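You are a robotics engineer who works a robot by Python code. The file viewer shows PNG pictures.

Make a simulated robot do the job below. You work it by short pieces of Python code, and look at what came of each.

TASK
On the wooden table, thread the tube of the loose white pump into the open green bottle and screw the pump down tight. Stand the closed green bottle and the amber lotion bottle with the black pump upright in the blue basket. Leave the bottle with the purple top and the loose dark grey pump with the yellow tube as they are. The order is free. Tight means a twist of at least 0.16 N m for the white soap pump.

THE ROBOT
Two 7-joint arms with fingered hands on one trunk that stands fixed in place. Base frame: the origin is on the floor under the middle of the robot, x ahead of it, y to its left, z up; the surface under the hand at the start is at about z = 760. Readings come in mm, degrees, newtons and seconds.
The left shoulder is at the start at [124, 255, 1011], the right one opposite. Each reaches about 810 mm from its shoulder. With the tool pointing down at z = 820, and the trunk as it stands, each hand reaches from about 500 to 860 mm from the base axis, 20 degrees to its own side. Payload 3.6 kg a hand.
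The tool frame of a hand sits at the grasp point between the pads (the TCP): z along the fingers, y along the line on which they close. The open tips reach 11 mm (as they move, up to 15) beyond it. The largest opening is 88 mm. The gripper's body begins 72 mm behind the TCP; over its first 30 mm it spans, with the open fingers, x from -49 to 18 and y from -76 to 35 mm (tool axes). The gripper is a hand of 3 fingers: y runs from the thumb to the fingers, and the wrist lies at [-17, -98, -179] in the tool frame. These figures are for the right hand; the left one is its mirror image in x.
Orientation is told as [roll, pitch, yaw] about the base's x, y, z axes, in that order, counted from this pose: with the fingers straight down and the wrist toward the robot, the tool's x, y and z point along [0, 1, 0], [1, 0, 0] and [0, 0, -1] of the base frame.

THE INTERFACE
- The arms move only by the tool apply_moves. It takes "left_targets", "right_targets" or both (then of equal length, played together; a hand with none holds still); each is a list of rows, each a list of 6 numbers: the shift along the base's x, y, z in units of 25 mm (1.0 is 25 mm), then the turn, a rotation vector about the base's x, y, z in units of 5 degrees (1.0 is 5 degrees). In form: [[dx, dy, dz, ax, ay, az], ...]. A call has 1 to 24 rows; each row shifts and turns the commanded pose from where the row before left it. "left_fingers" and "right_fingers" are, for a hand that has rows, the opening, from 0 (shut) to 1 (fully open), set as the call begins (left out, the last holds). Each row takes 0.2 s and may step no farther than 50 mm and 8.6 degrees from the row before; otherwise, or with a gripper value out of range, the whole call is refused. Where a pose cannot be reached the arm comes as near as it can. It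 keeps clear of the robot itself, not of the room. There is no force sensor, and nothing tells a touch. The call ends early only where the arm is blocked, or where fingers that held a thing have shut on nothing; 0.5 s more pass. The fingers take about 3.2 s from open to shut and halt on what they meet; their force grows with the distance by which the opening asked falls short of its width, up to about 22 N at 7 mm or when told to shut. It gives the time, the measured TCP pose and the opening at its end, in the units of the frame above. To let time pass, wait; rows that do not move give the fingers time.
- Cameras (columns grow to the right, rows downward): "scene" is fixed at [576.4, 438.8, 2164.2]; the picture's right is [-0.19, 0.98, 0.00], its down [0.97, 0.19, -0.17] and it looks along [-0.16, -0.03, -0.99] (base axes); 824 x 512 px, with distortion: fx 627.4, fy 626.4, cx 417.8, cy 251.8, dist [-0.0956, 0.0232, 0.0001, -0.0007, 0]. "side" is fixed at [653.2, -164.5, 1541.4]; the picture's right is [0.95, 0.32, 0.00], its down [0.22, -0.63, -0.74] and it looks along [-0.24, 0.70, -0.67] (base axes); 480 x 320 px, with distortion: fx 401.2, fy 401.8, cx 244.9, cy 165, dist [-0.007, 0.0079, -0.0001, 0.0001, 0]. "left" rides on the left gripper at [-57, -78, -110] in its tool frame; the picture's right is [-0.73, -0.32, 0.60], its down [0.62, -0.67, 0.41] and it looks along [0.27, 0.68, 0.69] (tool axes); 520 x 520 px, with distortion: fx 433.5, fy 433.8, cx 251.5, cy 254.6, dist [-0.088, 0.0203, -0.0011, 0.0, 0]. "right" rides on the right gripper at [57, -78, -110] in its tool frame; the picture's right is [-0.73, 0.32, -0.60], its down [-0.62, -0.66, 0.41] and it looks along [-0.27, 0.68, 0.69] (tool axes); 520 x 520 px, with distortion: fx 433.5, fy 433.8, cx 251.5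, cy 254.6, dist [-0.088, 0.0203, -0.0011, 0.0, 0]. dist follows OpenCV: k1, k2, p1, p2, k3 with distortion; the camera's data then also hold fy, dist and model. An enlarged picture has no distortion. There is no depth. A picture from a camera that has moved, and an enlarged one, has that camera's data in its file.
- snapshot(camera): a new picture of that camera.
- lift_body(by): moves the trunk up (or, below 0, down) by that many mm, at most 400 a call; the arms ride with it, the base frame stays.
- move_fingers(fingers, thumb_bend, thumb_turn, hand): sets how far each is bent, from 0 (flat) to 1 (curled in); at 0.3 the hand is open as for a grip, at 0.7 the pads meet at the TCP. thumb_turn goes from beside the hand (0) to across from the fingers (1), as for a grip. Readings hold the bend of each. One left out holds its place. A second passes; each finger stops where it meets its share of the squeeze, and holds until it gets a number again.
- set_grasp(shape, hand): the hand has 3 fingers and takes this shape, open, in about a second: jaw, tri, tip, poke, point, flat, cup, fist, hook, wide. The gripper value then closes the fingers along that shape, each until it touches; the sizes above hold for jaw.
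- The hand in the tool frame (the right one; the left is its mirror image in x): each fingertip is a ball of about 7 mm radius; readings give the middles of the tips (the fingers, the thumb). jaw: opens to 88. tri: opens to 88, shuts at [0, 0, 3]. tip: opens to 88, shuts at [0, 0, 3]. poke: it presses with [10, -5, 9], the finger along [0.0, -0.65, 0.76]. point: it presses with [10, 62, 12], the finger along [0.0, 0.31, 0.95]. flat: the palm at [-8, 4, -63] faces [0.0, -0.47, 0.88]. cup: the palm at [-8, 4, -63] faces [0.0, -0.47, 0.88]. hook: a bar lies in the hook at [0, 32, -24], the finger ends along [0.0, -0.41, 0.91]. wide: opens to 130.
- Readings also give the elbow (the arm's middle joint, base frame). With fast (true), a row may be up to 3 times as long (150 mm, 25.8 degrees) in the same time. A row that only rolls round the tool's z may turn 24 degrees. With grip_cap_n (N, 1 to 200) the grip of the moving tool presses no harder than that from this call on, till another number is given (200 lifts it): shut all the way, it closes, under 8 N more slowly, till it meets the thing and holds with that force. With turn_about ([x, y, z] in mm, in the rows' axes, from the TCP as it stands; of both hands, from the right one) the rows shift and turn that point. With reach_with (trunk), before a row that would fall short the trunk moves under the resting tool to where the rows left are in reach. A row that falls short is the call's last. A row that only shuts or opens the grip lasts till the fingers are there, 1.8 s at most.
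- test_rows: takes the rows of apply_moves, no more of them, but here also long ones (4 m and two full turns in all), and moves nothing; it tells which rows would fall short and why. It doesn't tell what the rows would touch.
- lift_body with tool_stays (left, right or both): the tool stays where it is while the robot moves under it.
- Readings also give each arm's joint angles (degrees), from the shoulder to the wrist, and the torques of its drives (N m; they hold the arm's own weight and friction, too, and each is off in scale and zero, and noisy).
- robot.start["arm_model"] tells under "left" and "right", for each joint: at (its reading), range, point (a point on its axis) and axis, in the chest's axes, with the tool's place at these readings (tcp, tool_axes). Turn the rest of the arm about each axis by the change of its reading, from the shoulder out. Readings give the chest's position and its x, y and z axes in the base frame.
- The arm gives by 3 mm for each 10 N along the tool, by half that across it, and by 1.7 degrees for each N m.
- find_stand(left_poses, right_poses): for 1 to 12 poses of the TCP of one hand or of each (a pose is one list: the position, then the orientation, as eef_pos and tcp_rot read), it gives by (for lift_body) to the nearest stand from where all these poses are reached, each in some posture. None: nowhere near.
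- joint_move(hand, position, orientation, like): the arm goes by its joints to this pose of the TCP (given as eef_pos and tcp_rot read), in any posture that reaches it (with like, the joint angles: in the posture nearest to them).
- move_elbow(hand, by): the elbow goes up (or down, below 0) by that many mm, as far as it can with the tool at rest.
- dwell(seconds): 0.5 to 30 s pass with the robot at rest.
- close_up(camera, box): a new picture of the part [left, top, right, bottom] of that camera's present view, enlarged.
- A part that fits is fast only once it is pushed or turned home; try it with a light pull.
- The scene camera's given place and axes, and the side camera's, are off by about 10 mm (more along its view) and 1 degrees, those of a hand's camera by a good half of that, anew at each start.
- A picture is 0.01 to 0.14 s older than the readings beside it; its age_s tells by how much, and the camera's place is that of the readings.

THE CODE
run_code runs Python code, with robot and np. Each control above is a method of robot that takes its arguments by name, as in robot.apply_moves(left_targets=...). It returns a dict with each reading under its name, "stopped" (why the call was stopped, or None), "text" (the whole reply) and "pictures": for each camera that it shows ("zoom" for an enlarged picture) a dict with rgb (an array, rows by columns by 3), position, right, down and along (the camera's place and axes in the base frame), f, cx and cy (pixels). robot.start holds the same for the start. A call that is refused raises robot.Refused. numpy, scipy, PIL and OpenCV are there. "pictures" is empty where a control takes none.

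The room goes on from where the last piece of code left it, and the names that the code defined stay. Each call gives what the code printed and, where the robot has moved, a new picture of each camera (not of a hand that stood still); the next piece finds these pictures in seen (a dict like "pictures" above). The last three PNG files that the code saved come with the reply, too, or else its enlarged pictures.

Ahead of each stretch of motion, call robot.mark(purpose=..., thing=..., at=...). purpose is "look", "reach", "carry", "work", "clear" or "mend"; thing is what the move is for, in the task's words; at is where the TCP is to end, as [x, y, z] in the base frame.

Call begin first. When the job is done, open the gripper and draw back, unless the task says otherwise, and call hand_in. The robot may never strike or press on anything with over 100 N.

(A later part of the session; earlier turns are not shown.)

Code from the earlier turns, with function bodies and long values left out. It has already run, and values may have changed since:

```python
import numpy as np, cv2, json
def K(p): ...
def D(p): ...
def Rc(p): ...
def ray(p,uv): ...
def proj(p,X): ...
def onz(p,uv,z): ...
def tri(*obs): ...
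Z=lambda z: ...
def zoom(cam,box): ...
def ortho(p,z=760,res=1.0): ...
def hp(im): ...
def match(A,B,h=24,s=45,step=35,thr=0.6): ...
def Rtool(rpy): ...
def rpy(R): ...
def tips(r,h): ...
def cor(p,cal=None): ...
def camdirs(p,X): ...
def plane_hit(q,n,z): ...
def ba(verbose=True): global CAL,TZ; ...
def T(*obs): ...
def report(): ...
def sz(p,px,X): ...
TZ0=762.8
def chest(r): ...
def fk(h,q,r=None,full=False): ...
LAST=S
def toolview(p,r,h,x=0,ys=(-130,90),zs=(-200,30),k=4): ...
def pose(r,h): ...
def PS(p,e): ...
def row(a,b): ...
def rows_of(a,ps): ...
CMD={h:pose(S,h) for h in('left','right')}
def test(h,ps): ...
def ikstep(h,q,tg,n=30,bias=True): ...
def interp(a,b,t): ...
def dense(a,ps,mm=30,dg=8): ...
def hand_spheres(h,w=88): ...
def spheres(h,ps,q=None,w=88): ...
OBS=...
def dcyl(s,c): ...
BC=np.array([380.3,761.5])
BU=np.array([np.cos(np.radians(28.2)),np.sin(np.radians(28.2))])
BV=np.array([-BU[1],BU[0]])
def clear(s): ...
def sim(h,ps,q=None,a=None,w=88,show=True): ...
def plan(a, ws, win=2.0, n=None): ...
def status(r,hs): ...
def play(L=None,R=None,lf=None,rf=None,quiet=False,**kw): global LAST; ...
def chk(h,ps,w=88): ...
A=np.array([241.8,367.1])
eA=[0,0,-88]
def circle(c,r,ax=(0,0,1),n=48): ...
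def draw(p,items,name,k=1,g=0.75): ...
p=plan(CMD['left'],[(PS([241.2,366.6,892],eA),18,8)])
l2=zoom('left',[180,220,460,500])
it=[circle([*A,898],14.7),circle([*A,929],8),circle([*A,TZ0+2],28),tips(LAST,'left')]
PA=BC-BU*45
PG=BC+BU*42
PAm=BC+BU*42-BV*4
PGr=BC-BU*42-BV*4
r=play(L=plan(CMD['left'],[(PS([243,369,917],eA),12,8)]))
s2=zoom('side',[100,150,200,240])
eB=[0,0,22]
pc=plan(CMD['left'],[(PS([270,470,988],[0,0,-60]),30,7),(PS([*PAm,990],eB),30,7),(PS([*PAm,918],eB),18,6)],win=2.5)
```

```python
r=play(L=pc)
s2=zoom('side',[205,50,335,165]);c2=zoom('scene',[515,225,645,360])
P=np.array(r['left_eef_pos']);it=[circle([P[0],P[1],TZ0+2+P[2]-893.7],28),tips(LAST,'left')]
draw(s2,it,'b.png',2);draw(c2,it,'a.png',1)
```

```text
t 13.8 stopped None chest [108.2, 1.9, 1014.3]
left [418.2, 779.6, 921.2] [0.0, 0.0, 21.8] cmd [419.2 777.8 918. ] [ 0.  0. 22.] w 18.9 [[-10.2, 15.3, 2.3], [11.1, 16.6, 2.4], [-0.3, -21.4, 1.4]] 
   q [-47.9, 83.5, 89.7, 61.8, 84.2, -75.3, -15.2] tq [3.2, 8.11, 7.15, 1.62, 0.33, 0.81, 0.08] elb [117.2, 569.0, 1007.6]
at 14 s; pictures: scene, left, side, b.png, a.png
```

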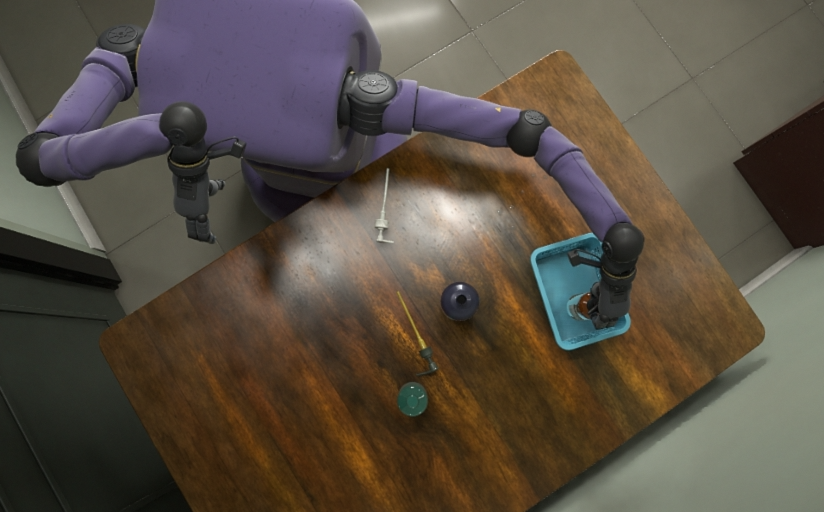

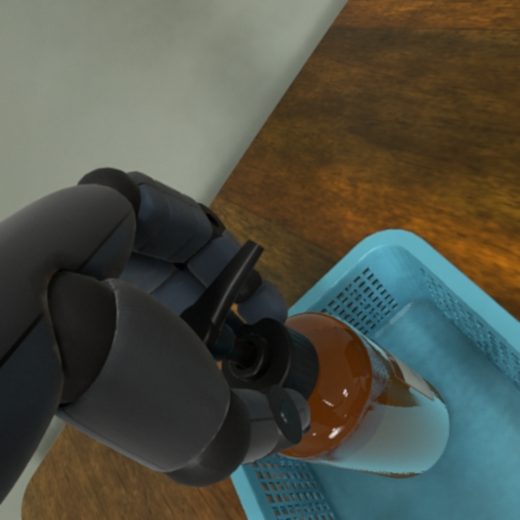

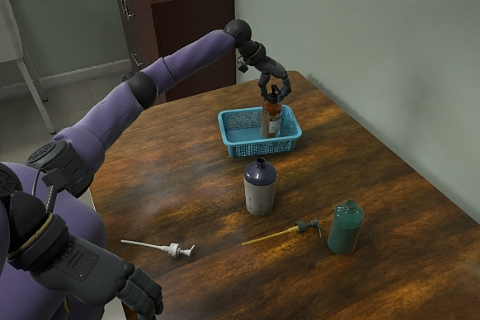

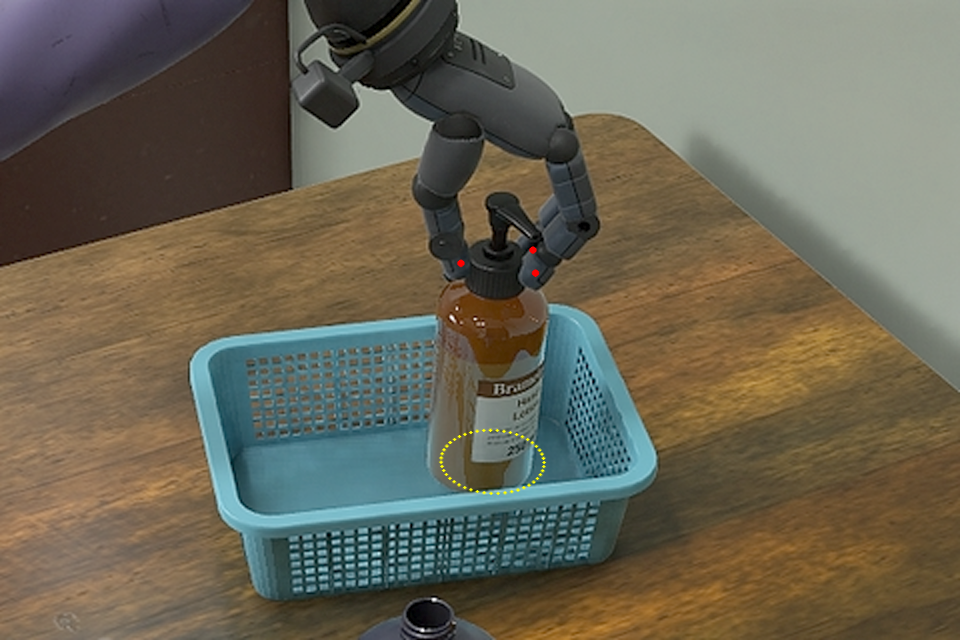

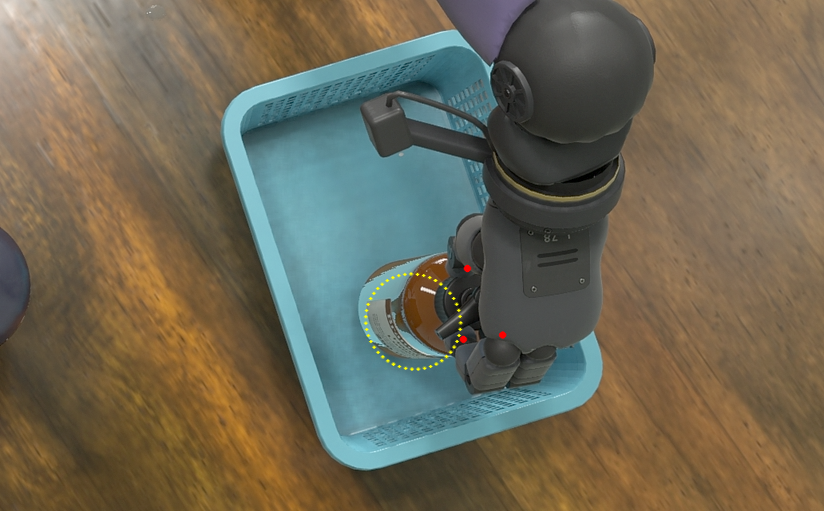

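```python
eB=[0,-1.8,22]
r=play(L=plan(CMD['left'],[(PS([*PAm,900],eB),10,8),(PS([*PAm,893],eB),4,8)]))
s2=zoom('side',[230,80,320,150]);draw(s2,[],'b.png',2)
```

```text
t 15.5 stopped None chest [108.2, 1.9, 1014.3]
left [417.3, 776.7, 898.1] [-0.1, -1.8, 21.7] cmd [419.2 777.8 893. ] [ 0.  -1.8 22. ] w 18.9 [[-10.2, 15.3, 2.3], [11.1, 16.6, 2.4], [-0.3, -21.4, 1.4]] 
   q [-48.6, 80.3, 85.5, 65.5, 86.7, -69.0, -14.6] tq [2.59, 7.94, 7.43, 1.13, 0.44, 0.95, 0.03] elb [102.1, 564.4, 996.4]
at 16 s; pictures: scene, left, side, b.png
```

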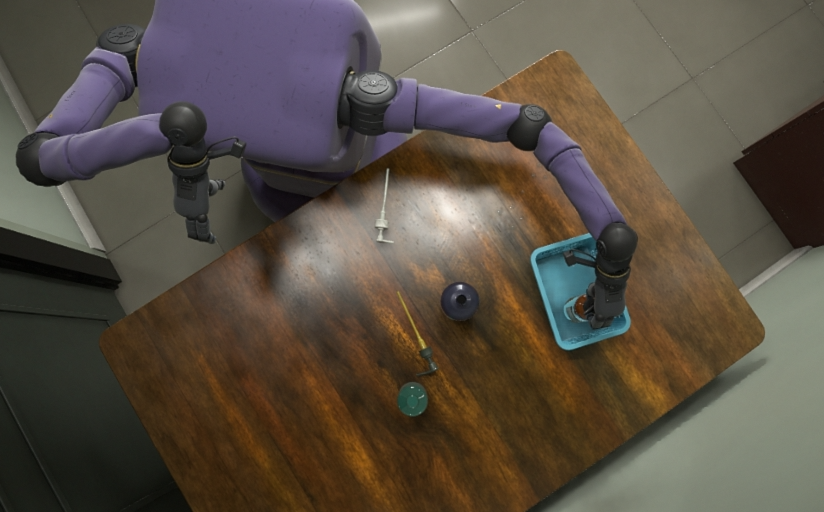

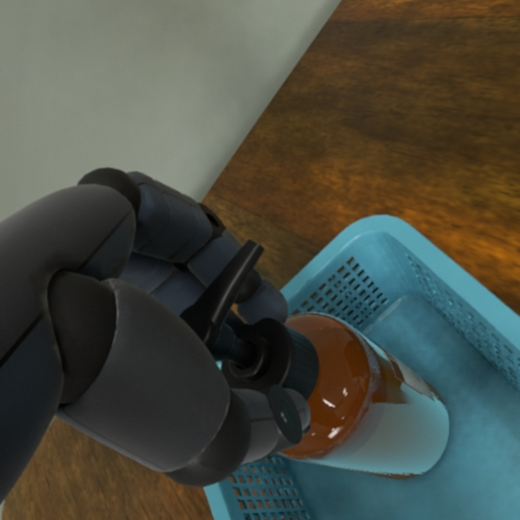

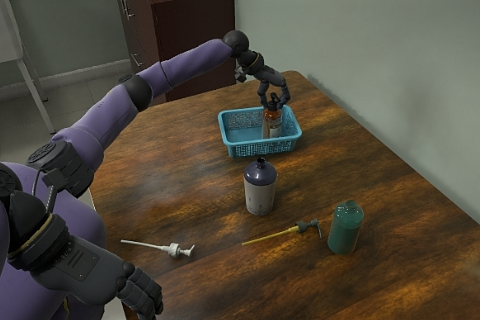

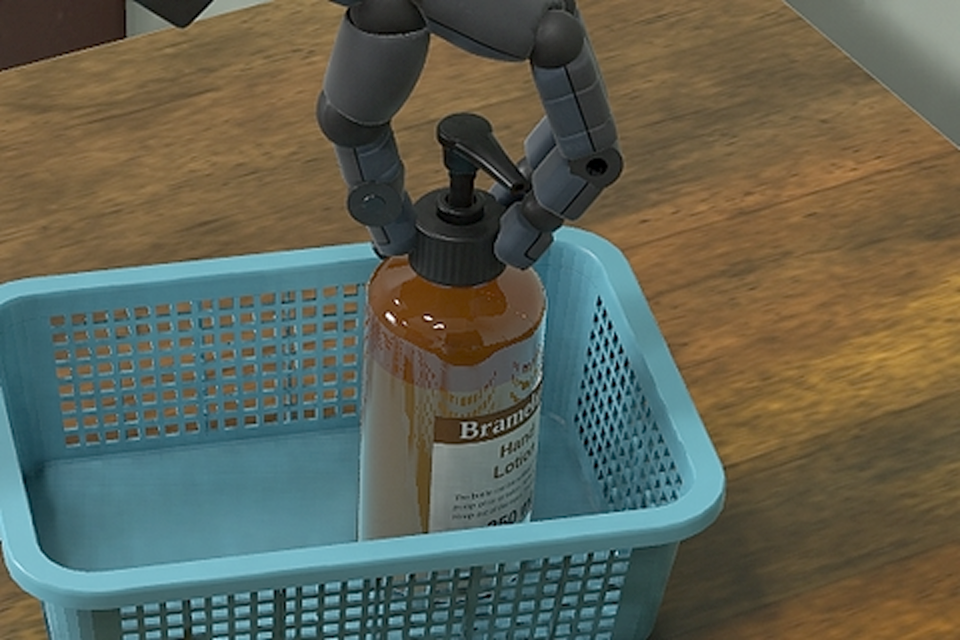

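```python
r=play(L=plan(CMD['left'],[(PS([*PAm,890],eB),3,8)],win=1))
```

```text
t 16.1 stopped None chest [108.3, 1.7, 1014.0]
left [418.6, 777.3, 895.3] [-0.1, -2.0, 21.6] cmd [419.2 777.8 890. ] [ 0.  -1.8 22. ] w 18.9 [[-10.2, 15.3, 2.3], [11.1, 16.6, 2.4], [-0.3, -21.4, 1.4]] 
   q [-43.9, 80.0, 82.1, 65.6, 85.6, -69.7, -14.7] tq [1.67, 7.1, 5.38, 1.53, 0.17, 0.41, 0.09] elb [102.0, 568.3, 992.8]
at 16 s; pictures: scene, side
```

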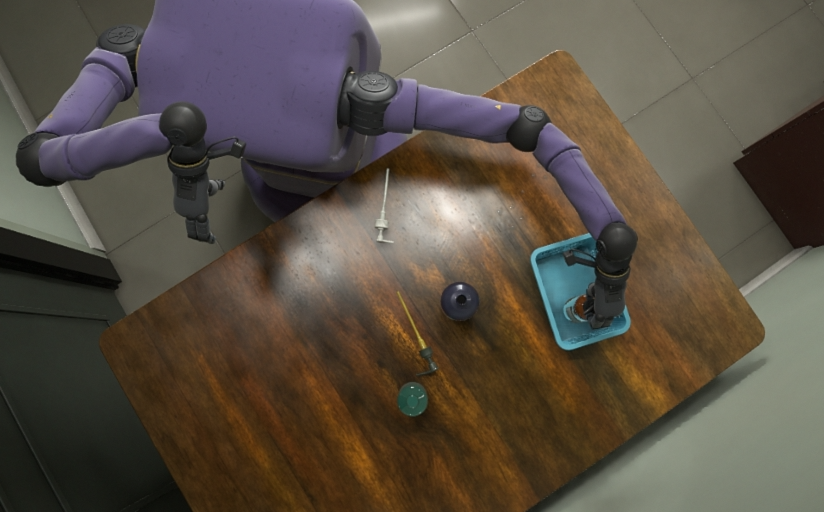

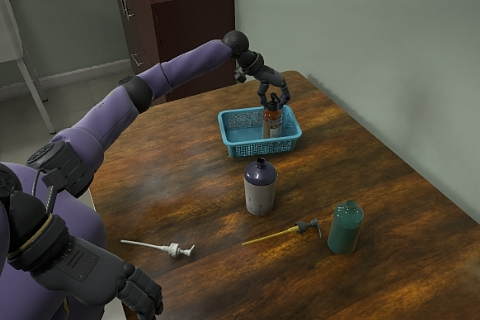

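```python
OFF={'left':np.array([-1,0,3.3]),'right':np.zeros(3)}
def PL(p,e): return np.array(p,float)-OFF['left'],Rtool(e)
OBS['amber']=[(*PAm,29,TZ0,881),(*PAm,15,TZ0,901),(*PAm,9,TZ0,934)]
G=np.array([678.4,454.4]);eG=[0,0,0]
robot.mark(purpose='clear',thing='amber lotion bottle',at=[*map(float,PAm),965])
r=play(L=[CMD['left']],lf=0.5)
p=plan(CMD['left'],[(PL([*PAm,972],[0,0,22]),20,8),(PL([560,640,1000],[0,0,10]),40,8),(PL([672,462,975],eG),40,8),(PL([*G,925],eG),20,8)],win=2)
chk('left',p,70)
robot.mark(purpose='reach',thing='green bottle',at=[*map(float,G),864])
r=play(L=p,lf=1.0)
l3=zoom('left',[220,220,480,480]);s3=zoom('side',[290,150,400,265])
it=[circle([*G,905.6],12),circle([*G,888.5],13),circle([*G,868],31.5),circle([*G,TZ0+2],31.5),tips(LAST,'left')]
draw(l3,it,'a.png',2);draw(s3,it,'b.png',2)
```

```text
t 17.3 stopped None chest [108.2, 1.6, 1013.9]
left [418.3, 777.3, 892.5] [-0.1, -1.9, 21.7] cmd [419.2 777.8 890. ] [ 0.  -1.8 22. ] w 44.6 [[-10.3, 29.8, 3.5], [10.3, 30.8, 2.7], [0.6, -31.1, 2.3]] 
   q [-44.0, 79.9, 81.8, 65.6, 85.7, -69.4, -14.7] tq [2.18, 7.93, 6.26, 1.3, 0.21, 0.6, 0.03] elb [104.8, 567.3, 991.9]
left 19 rows; err 0.0 [-51. 121.  71.  74.  92. -58.  16.] {'green': 22, 'basket': 55, 'amber': 8} every row is in reach
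t 21.5 stopped None chest [110.2, 1.8, 1016.1]
left [680.0, 453.3, 927.9] [-0.2, 0.1, 0.1] cmd [679.4 454.4 921.7] [0. 0. 0.] w 83.0 [[-10.2, 50.6, 4.1], [9.9, 51.1, 3.7], [-0.6, -52.3, 0.5]] 
   q [-49.0, 120.3, 69.7, 75.4, 91.8, -58.8, 16.4] tq [8.85, 3.16, 7.26, -0.55, -0.08, 0.58, 0.0] elb [291.7, 508.4, 1078.6]
at 22 s; pictures: scene, left, side, a.png, b.png
```

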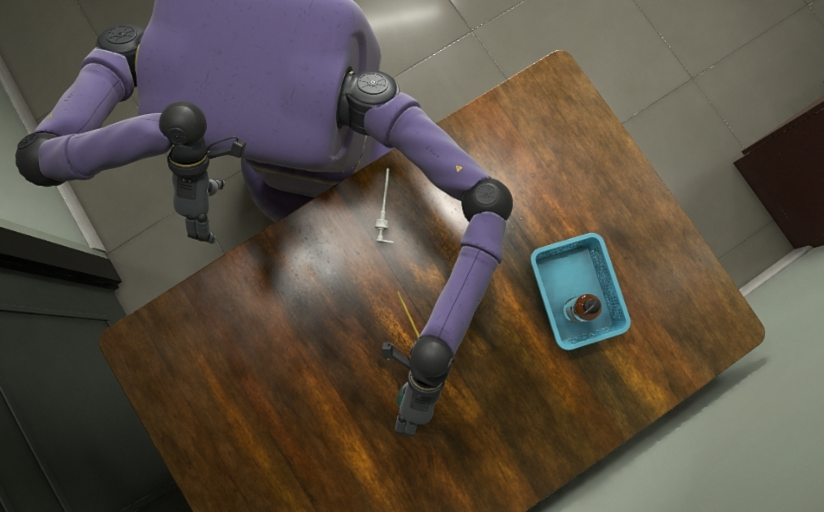

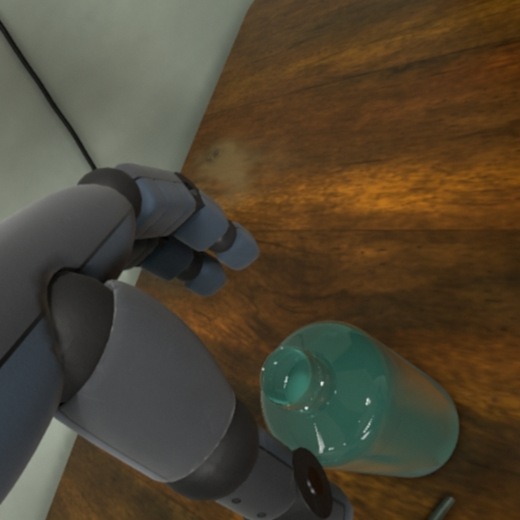

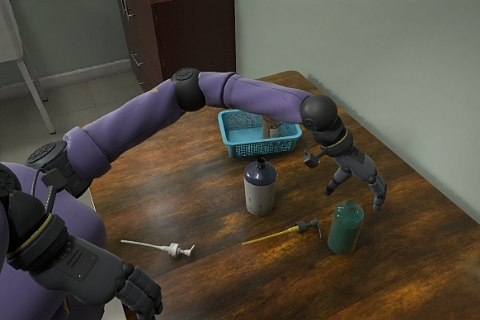

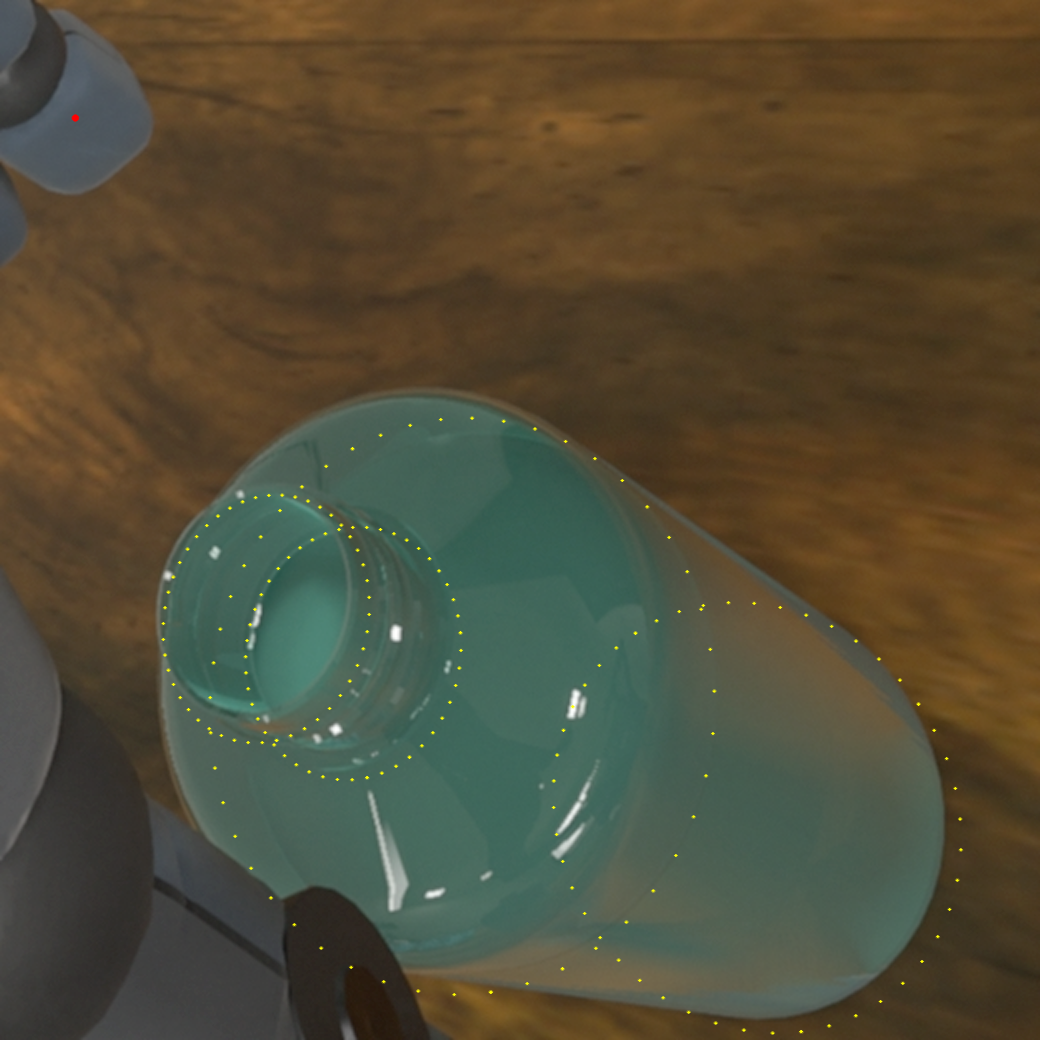

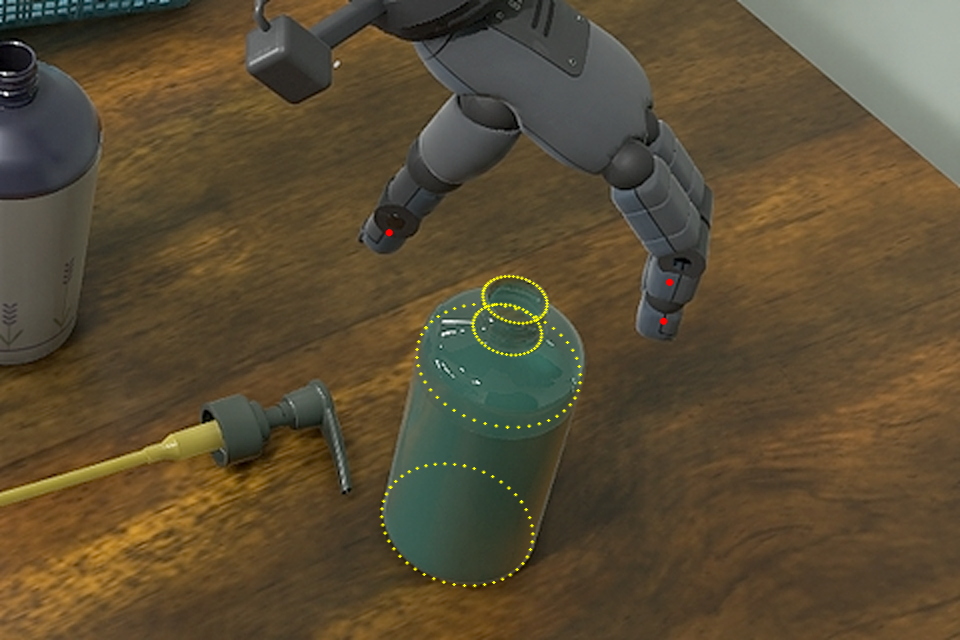

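```python
def sync(h):
    CMD[h]=(np.array(LAST[h+'_eef_pos'],float),CMD[h][1])
sync('left')
r=play(L=plan(CMD['left'],[(PS([679,454.3,866],eG),18,8)]))
if np.linalg.norm(np.array(r['left_eef_pos'])-[679,454.3,866])<4:
    r=play(L=[CMD['left']],lf=0.0)
RG=r
s3=zoom('side',[290,150,400,265]);it[-1]=tips(LAST,'left');draw(s3,it,'b.png',2)
```

```text
t 23.1 stopped None chest [110.2, 1.8, 1016.1]
left [676.5, 455.6, 863.1] [-0.2, 0.1, 0.1] cmd [679.  454.3 866. ] [0. 0. 0.] w 83.0 [[-10.2, 50.6, 4.1], [9.9, 51.1, 3.7], [-0.6, -52.3, 0.5]] 
   q [-51.5, 118.8, 62.3, 78.7, 90.6, -49.2, 19.1] tq [8.76, 2.98, 7.05, -0.57, -0.06, 0.58, 0.06] elb [288.3, 514.3, 1065.7]
at 23 s; pictures: scene, left, side, b.png
```

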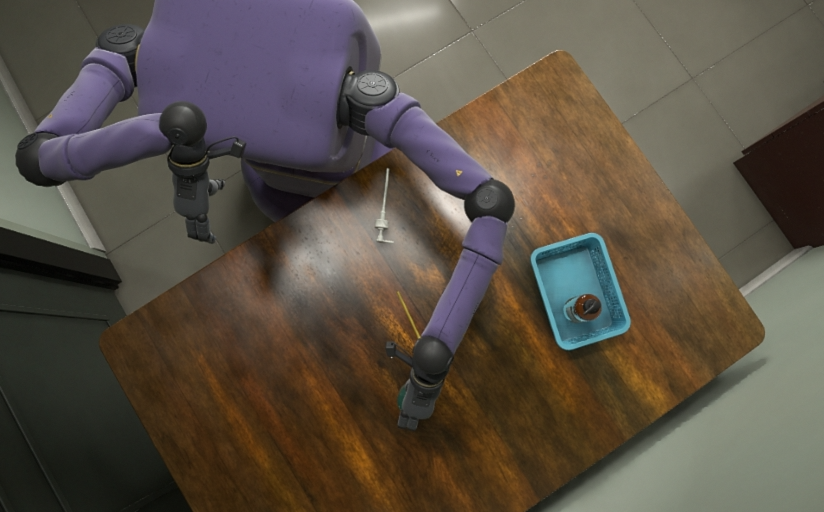

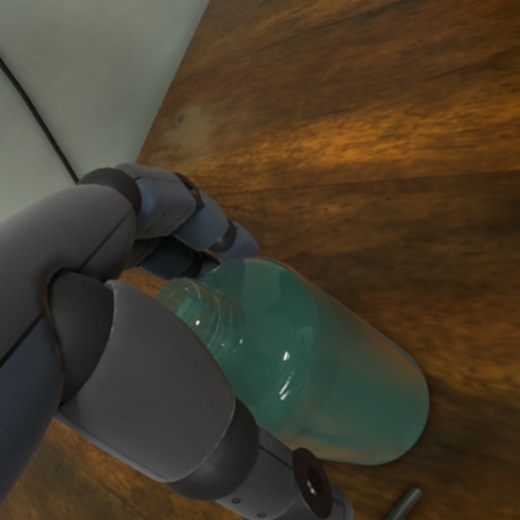

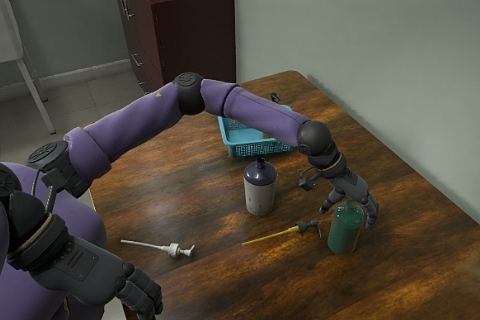

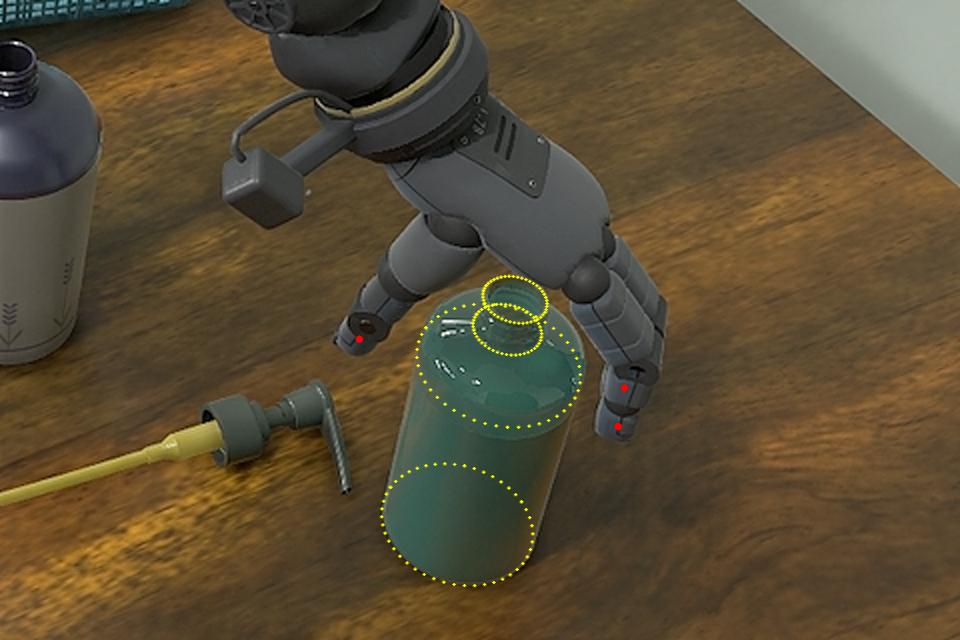

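```python
CMD['left']=(np.array([677.4,455.3,863.6]),CMD['left'][1])
r=play(L=[CMD['left']],lf=0.0)
RG=r
s3=zoom('side',[290,150,400,265]);it[-1]=tips(LAST,'left');draw(s3,it,'b.png',2)
del OBS['green']
for W in ([505,225],[515,210]):
  for e in ([65,0,20],[65,0,30],[60,0,15]):
    Rr=Rtool(e);g=np.r_[W,828]
    ps=[(g-Rr[:,2]*80,Rr),(g,Rr)]
    print(e,test('right',ps)['text'].split('\n')[0]);sim('right',ps)
```

```text
t 25.0 stopped None chest [110.3, 1.8, 1016.1]
left [676.4, 455.5, 863.0] [-0.2, 0.1, 0.1] cmd [677.4 455.3 863.6] [0. 0. 0.] w 53.4 [[-10.5, 37.1, 3.3], [9.1, 36.9, 3.3], [-0.7, -34.4, 2.5]] 
   q [-51.5, 118.8, 62.3, 78.7, 90.6, -49.2, 19.1] tq [9.4, 3.57, 7.43, -0.78, -0.1, 0.71, 0.01] elb [288.3, 514.3, 1065.7]
[65, 0, 20] every row is in reach
[530. 157. 862.] [65.  0. 20.] q [  83.   16.  -79.   98. -128.   28.  -88.] err 0.0 elb [ 412. -311.  897.] {}
[505 225 828] [65.  0. 20.] q [  76.    4.  -78.   90. -141.   30.  -84.] err 0.0 elb [ 401. -247.  862.] {'table': 44}
[65, 0, 30] every row is in reach
[541. 162. 862.] [65.  0. 30.] q [  81.   12.  -73.   86.  -94.   31. -128.] err 0.0 elb [ 412. -290.  888.] {}
[505 225 828] [65.  0. 30.] q [  78.    3.  -78.   83. -108.   26. -117.] err 0.0 elb [ 407. -242.  873.] {'table': 44}
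[60, 0, 15] every row is in reach
[523. 158. 868.] [60.  0. 15.] q [  85.   15.  -80.  103. -140.   38.  -75.] err 0.0 elb [ 417. -307.  908.] {}
[505 225 828] [60.  0. 15.] q [  79.    3.  -81.   93. -150.   39.  -72.] err 0.0 elb [ 407. -243.  874.] {'table': 45}
[65, 0, 20] every row is in reach
[540. 142. 862.] [65.  0. 20.] q [  83.   18.  -78.   97. -123.   27.  -93.] err 0.0 elb [ 410. -323.  898.] {}
[515 210 828] [65.  0. 20.] q [  76.    6.  -78.   91. -137.   29.  -88.] err 0.0 elb [ 401. -260.  862.] {'table': 44}
[65, 0, 30] every row is in reach
[551. 147. 862.] [65.  0. 30.] q [  80.   13.  -70.   85.  -91.   33. -133.] err 0.0 elb [ 409. -298.  885.] {}
[515 210 828] [65.  0. 30.] q [  78.    5.  -76.   83. -104.   27. -122.] err 0.0 elb [ 406. -253.  871.] {'table': 44}
[60, 0, 15] every row is in reach
[533. 143. 868.] [60.  0. 15.] q [  85.   17.  -79.  103. -137.   37.  -78.] err 0.0 elb [ 414. -320.  908.] {}
[515 210 828] [60.  0. 15.] q [  79.    6.  -80.   94. -148.   38.  -75.] err 0.0 elb [ 407. -256.  874.] {'table': 45}
at 25 s; pictures: scene, left, side, b.png
```

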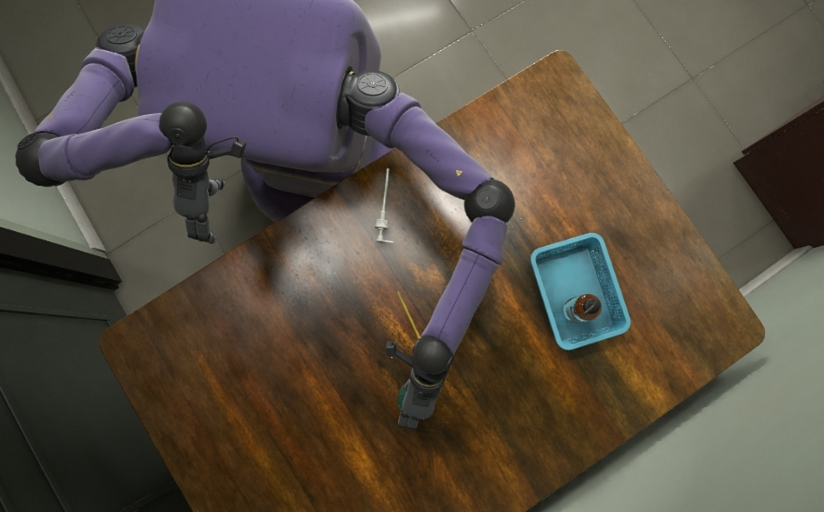

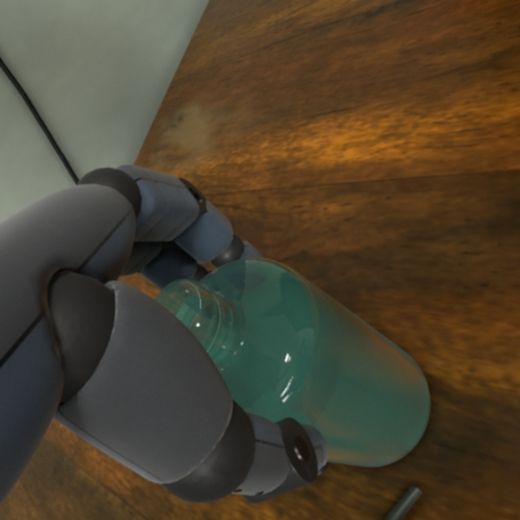

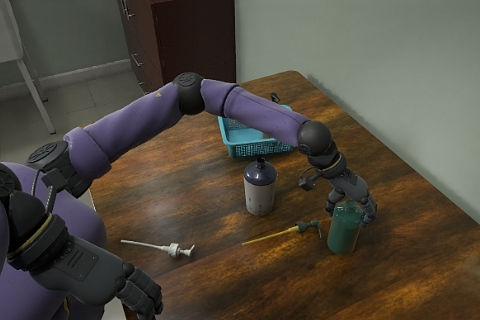

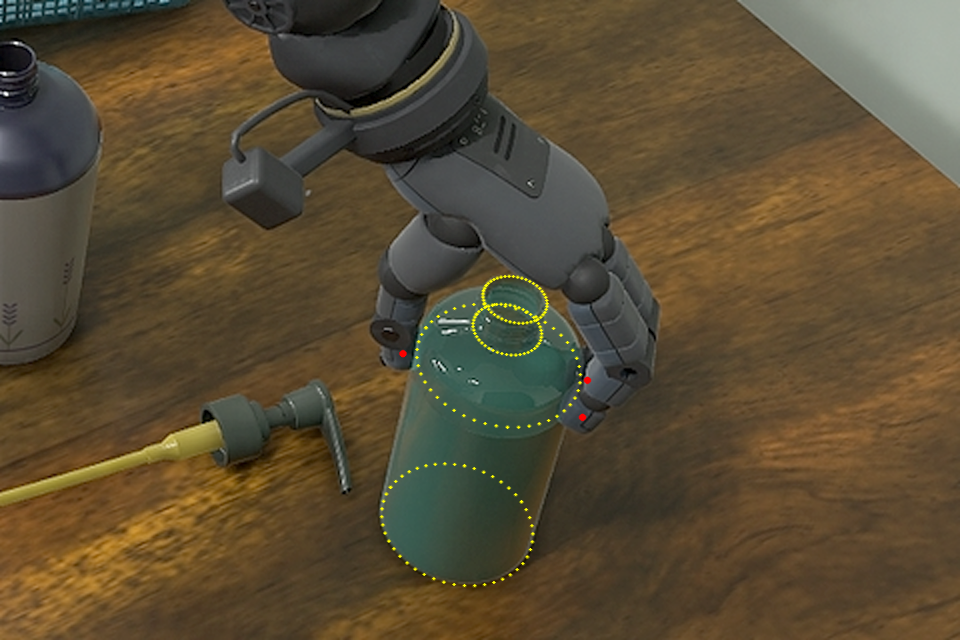

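```python
W=np.array([508,225.]);eW=[0,0,-35]
robot.mark(purpose='carry',thing='green bottle',at=[*map(float,W),863])
p=plan(CMD['left'],[(PS([678.5,453,884],eG),8,8),(PS([662,385,890],[0,0,-6]),20,5),(PS([*W,888],eW),24,5),(PS([*W,871],eW),8,5)],win=3)
chk('left',p,60)
r=play(L=p)
P=np.array(r['left_eef_pos']);dz=P[2]-863.2
s3=zoom('side',[180,220,300,320]);it=[circle([*P[:2],905.6+dz],12),circle([*P[:2],875+dz],31.5),circle([*P[:2],TZ0+2+dz],31),tips(LAST,'left')];draw(s3,it,'b.png',2)
```

```text
left 21 rows; err 0.0 [-40. 116.  59. 128.  82. -48.  33.] {} every row is in reach
t 29.9 stopped None chest [110.4, 1.4, 1013.4]
left [506.2, 226.5, 871.9] [-0.2, -0.1, -35.0] cmd [508. 225. 871.] [  0.   0. -35.] w 52.4 [[-10.5, 37.1, 3.3], [9.1, 36.9, 3.3], [-0.7, -34.4, 2.5]] 
   q [-41.3, 114.7, 61.3, 128.5, 82.6, -49.9, 32.0] tq [7.89, 2.84, 8.15, -0.82, -0.26, 0.91, 0.06] elb [261.3, 527.8, 1082.0]
at 30 s; pictures: scene, left, side, b.png
```

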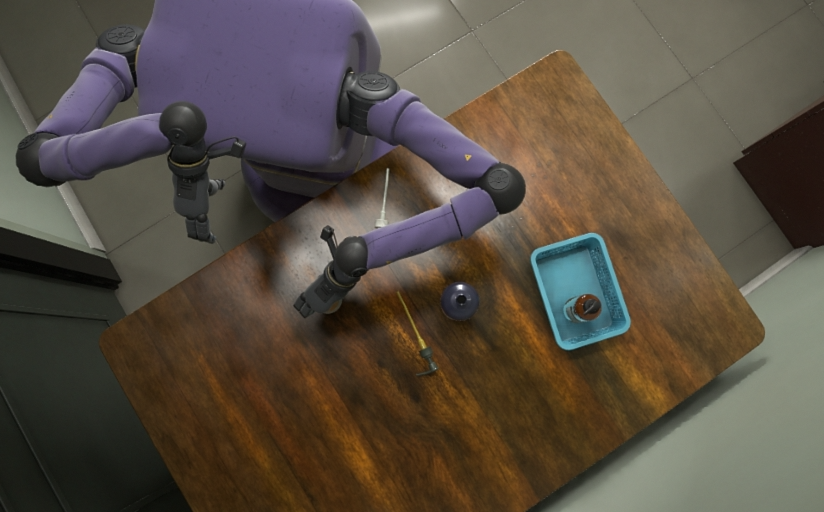

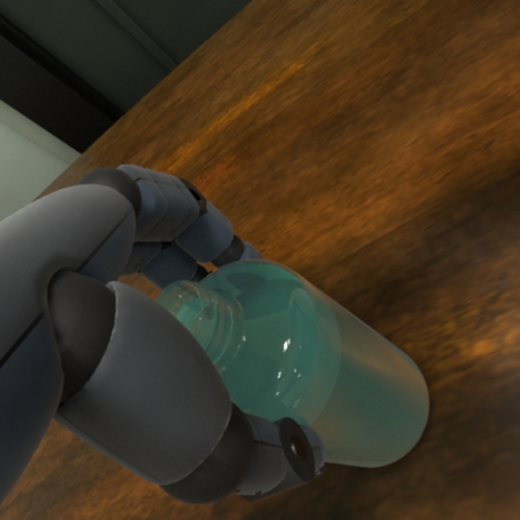

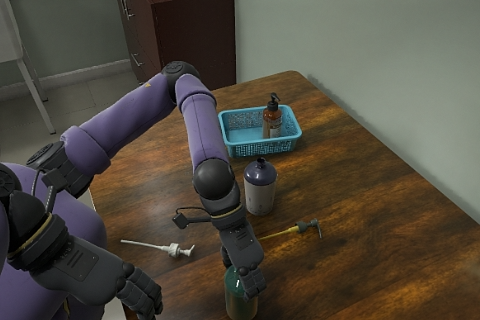

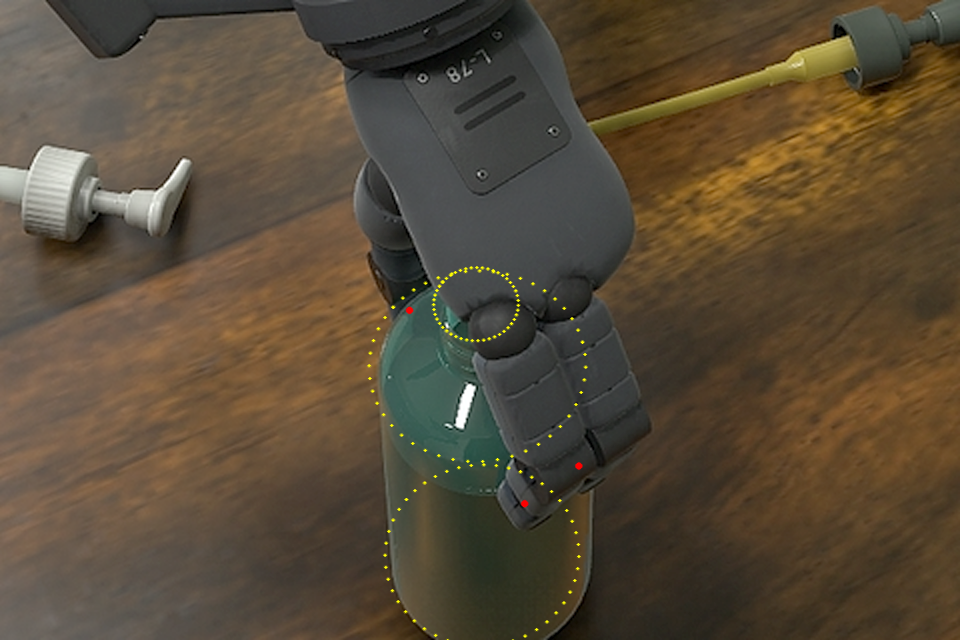

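```python
r=play(L=plan(CMD['left'],[(PS([*W,861.3],eW),4,5)],win=1.5))
tq=r['left_joint torques']
if tq[0]<7.3 and tq[2]<7.5:
    robot.mark(purpose='clear',thing='green bottle',at=[*map(float,W),935])
    r=play(L=[CMD['left']],lf=0.92)
```

```text
t 31.0 stopped None chest [110.1, 1.3, 1013.6]
left [507.7, 227.0, 863.3] [-0.1, -0.2, -35.0] cmd [508.  225.  861.3] [  0.   0. -35.] w 52.3 [[-10.5, 37.1, 3.3], [9.1, 36.9, 3.3], [1.4, -34.2, 3.0]] 
   q [-42.2, 114.7, 60.4, 128.8, 80.7, -48.8, 32.9] tq [5.93, 4.06, 5.31, -0.22, 0.25, 0.33, 0.02] elb [260.7, 527.0, 1081.1]
t 32.1 stopped None chest [110.2, 1.3, 1013.5]
left [506.2, 226.3, 860.7] [-0.2, -0.1, -35.0] cmd [508.  225.  861.3] [  0.   0. -35.] w 79.7 [[-10.3, 48.0, 4.3], [10.4, 48.2, 3.9], [0.2, -49.6, 1.5]] 
   q [-42.3, 114.6, 60.2, 128.9, 80.4, -48.7, 33.0] tq [7.08, 3.52, 6.62, -0.52, -0.18, 0.55, 0.05] elb [260.7, 527.0, 1081.1]
at 32 s; pictures: scene, left, side
```

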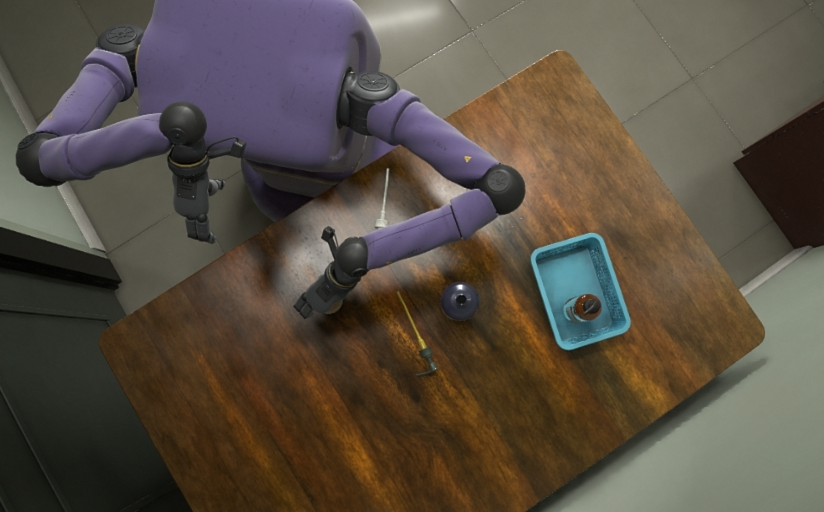

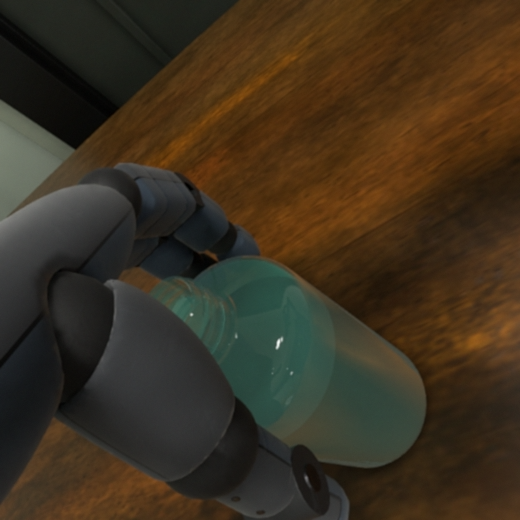

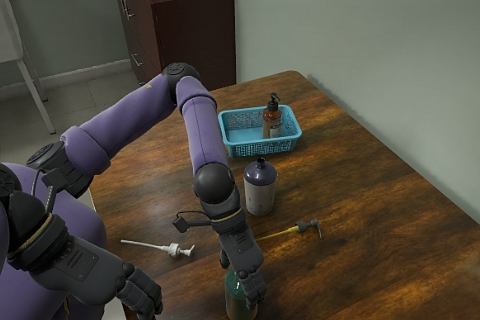

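```python
W=np.array([508,226.])
OBS['green']=[(*W,32,TZ0,885),(*W,13,TZ0,906)]
PC=np.array([318.8,305.9,778.]);eP=[-30,0,-83.9];RP=Rtool(eP)
eR=[65,0,20];RR=Rtool(eR);gR=np.r_[W,826]
pl=plan(CMD['left'],[(PS([*W,938],eW),22,8),(PS([430,270,945],[-15,0,-62]),35,8),(PS([362,306,880],eP),35,8),((PC-50*RP[:,2],RP),22,8)],win=2)
pr=plan(CMD['right'],[((gR-RR[:,2]*135+[0,0,15],RR),30,7),((gR-RR[:,2]*75,RR),20,7)],win=2.5)
pr=[CMD['right']]*4+pr
chk('left',pl,80);chk('right',pr,88)
def hh(L,R,wl=88,wr=88):
    n=max(len(L),len(R));L=L+[L[-1]]*(n-len(L));R=R+[R[-1]]*(n-len(R))
    ql=np.array(LAST['left_joint angles']);qr=np.array(LAST['right_joint angles']);out=[]
    for a,b in zip(L,R):
        ql,_=ikstep('left',ql,a,12);qr,_=ikstep('right',qr,b,12)
        s=spheres('left',a,ql,wl);t=spheres('right',b,qr,wr)
        out.append(int((np.linalg.norm(s[:,None,:3]-t[None,:,:3],axis=2)-s[:,None,3]-t[None,:,3]).min()))
    return out
print(hh(pl,pr));print(LAST['right_eef_pos'],LAST['right_tcp_rot'])
```

```text
left 16 rows; err 0.0 [-48.  97.  54. 120. 135. -76. -48.] {'purple': 46, 'green': 1, 'table': 40} every row is in reach
right 20 rows; err 0.0 [  87.   15.  -83.   97. -130.   25.  -83.] {'green': 37} every row is in reach
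[181, 175, 169, 167, 165, 157, 144, 140, 148, 160, 168, 178, 184, 190, 191, 182, 167, 151, 142, 139]
[412.9, 30.5, 1074.4] [-0.1, 0.2, 0.0]
at 32 s; pictures: scene, side
```

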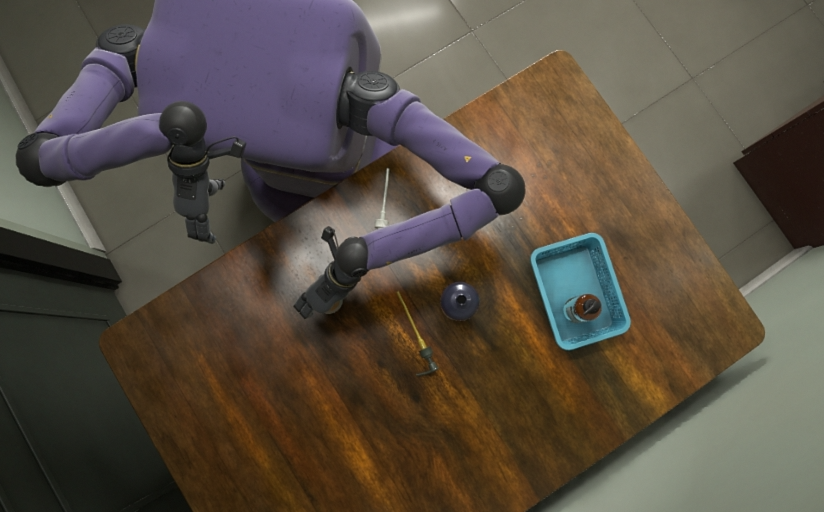

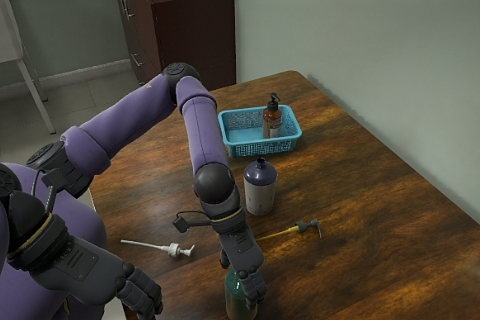

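```python
robot.mark(purpose='reach',thing='white pump',at=[320,306,781])
r=play(L=pl,R=pr)
l4=zoom('left',[240,200,520,480]);s4=zoom('side',[110,190,270,320]);r4=zoom('right',[60,150,360,450]);c4=zoom('scene',[270,240,407,340])
PAX=np.array([.994,.107,0]);PAX/=np.linalg.norm(PAX)
it=[circle([*W,905.6],12),circle([*W,875],31.3),circle([*W,TZ0+2],31),tips(LAST,'left'),tips(LAST,'right'),circle(PC+8.8*PAX,15.7,PAX),circle(PC-8.8*PAX,15.7,PAX)]
draw(l4,it,'a.png',2);draw(s4,it,'b.png',2);draw(r4,it,'c.png',2)
```

```text
t 37.2 stopped None chest [110.0, 1.4, 1013.9]
left [345.3, 311.6, 820.2] [-30.0, -0.2, -83.8] cmd [343.7 308.6 821.3] [-30.    0.  -83.9] w 79.4 [[-10.3, 48.0, 4.3], [10.4, 48.2, 3.9], [0.4, -49.4, 2.4]] 
   q [-46.8, 97.0, 52.7, 119.7, 135.0, -76.6, -48.2] tq [4.52, 4.46, 6.2, 0.6, 0.8, -0.05, 0.04] elb [186.7, 561.6, 1019.7]
right [527.3, 161.0, 859.9] [65.0, -0.1, 19.8] cmd [531.2 162.1 857.7] [65.  0. 20.] w 87.7 [[9.9, 50.8, 3.0], [-10.0, 50.6, 2.8], [-0.3, -51.9, 0.0]] 
   q [77.7, 14.3, -72.8, 98.5, -128.6, 32.7, -93.0] tq [12.69, -2.73, 6.91, 2.28, -0.07, -0.68, -0.08] elb [401.0, -304.3, 874.6]
at 37 s; pictures: scene, right, left, side, a.png, b.png, c.png
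```

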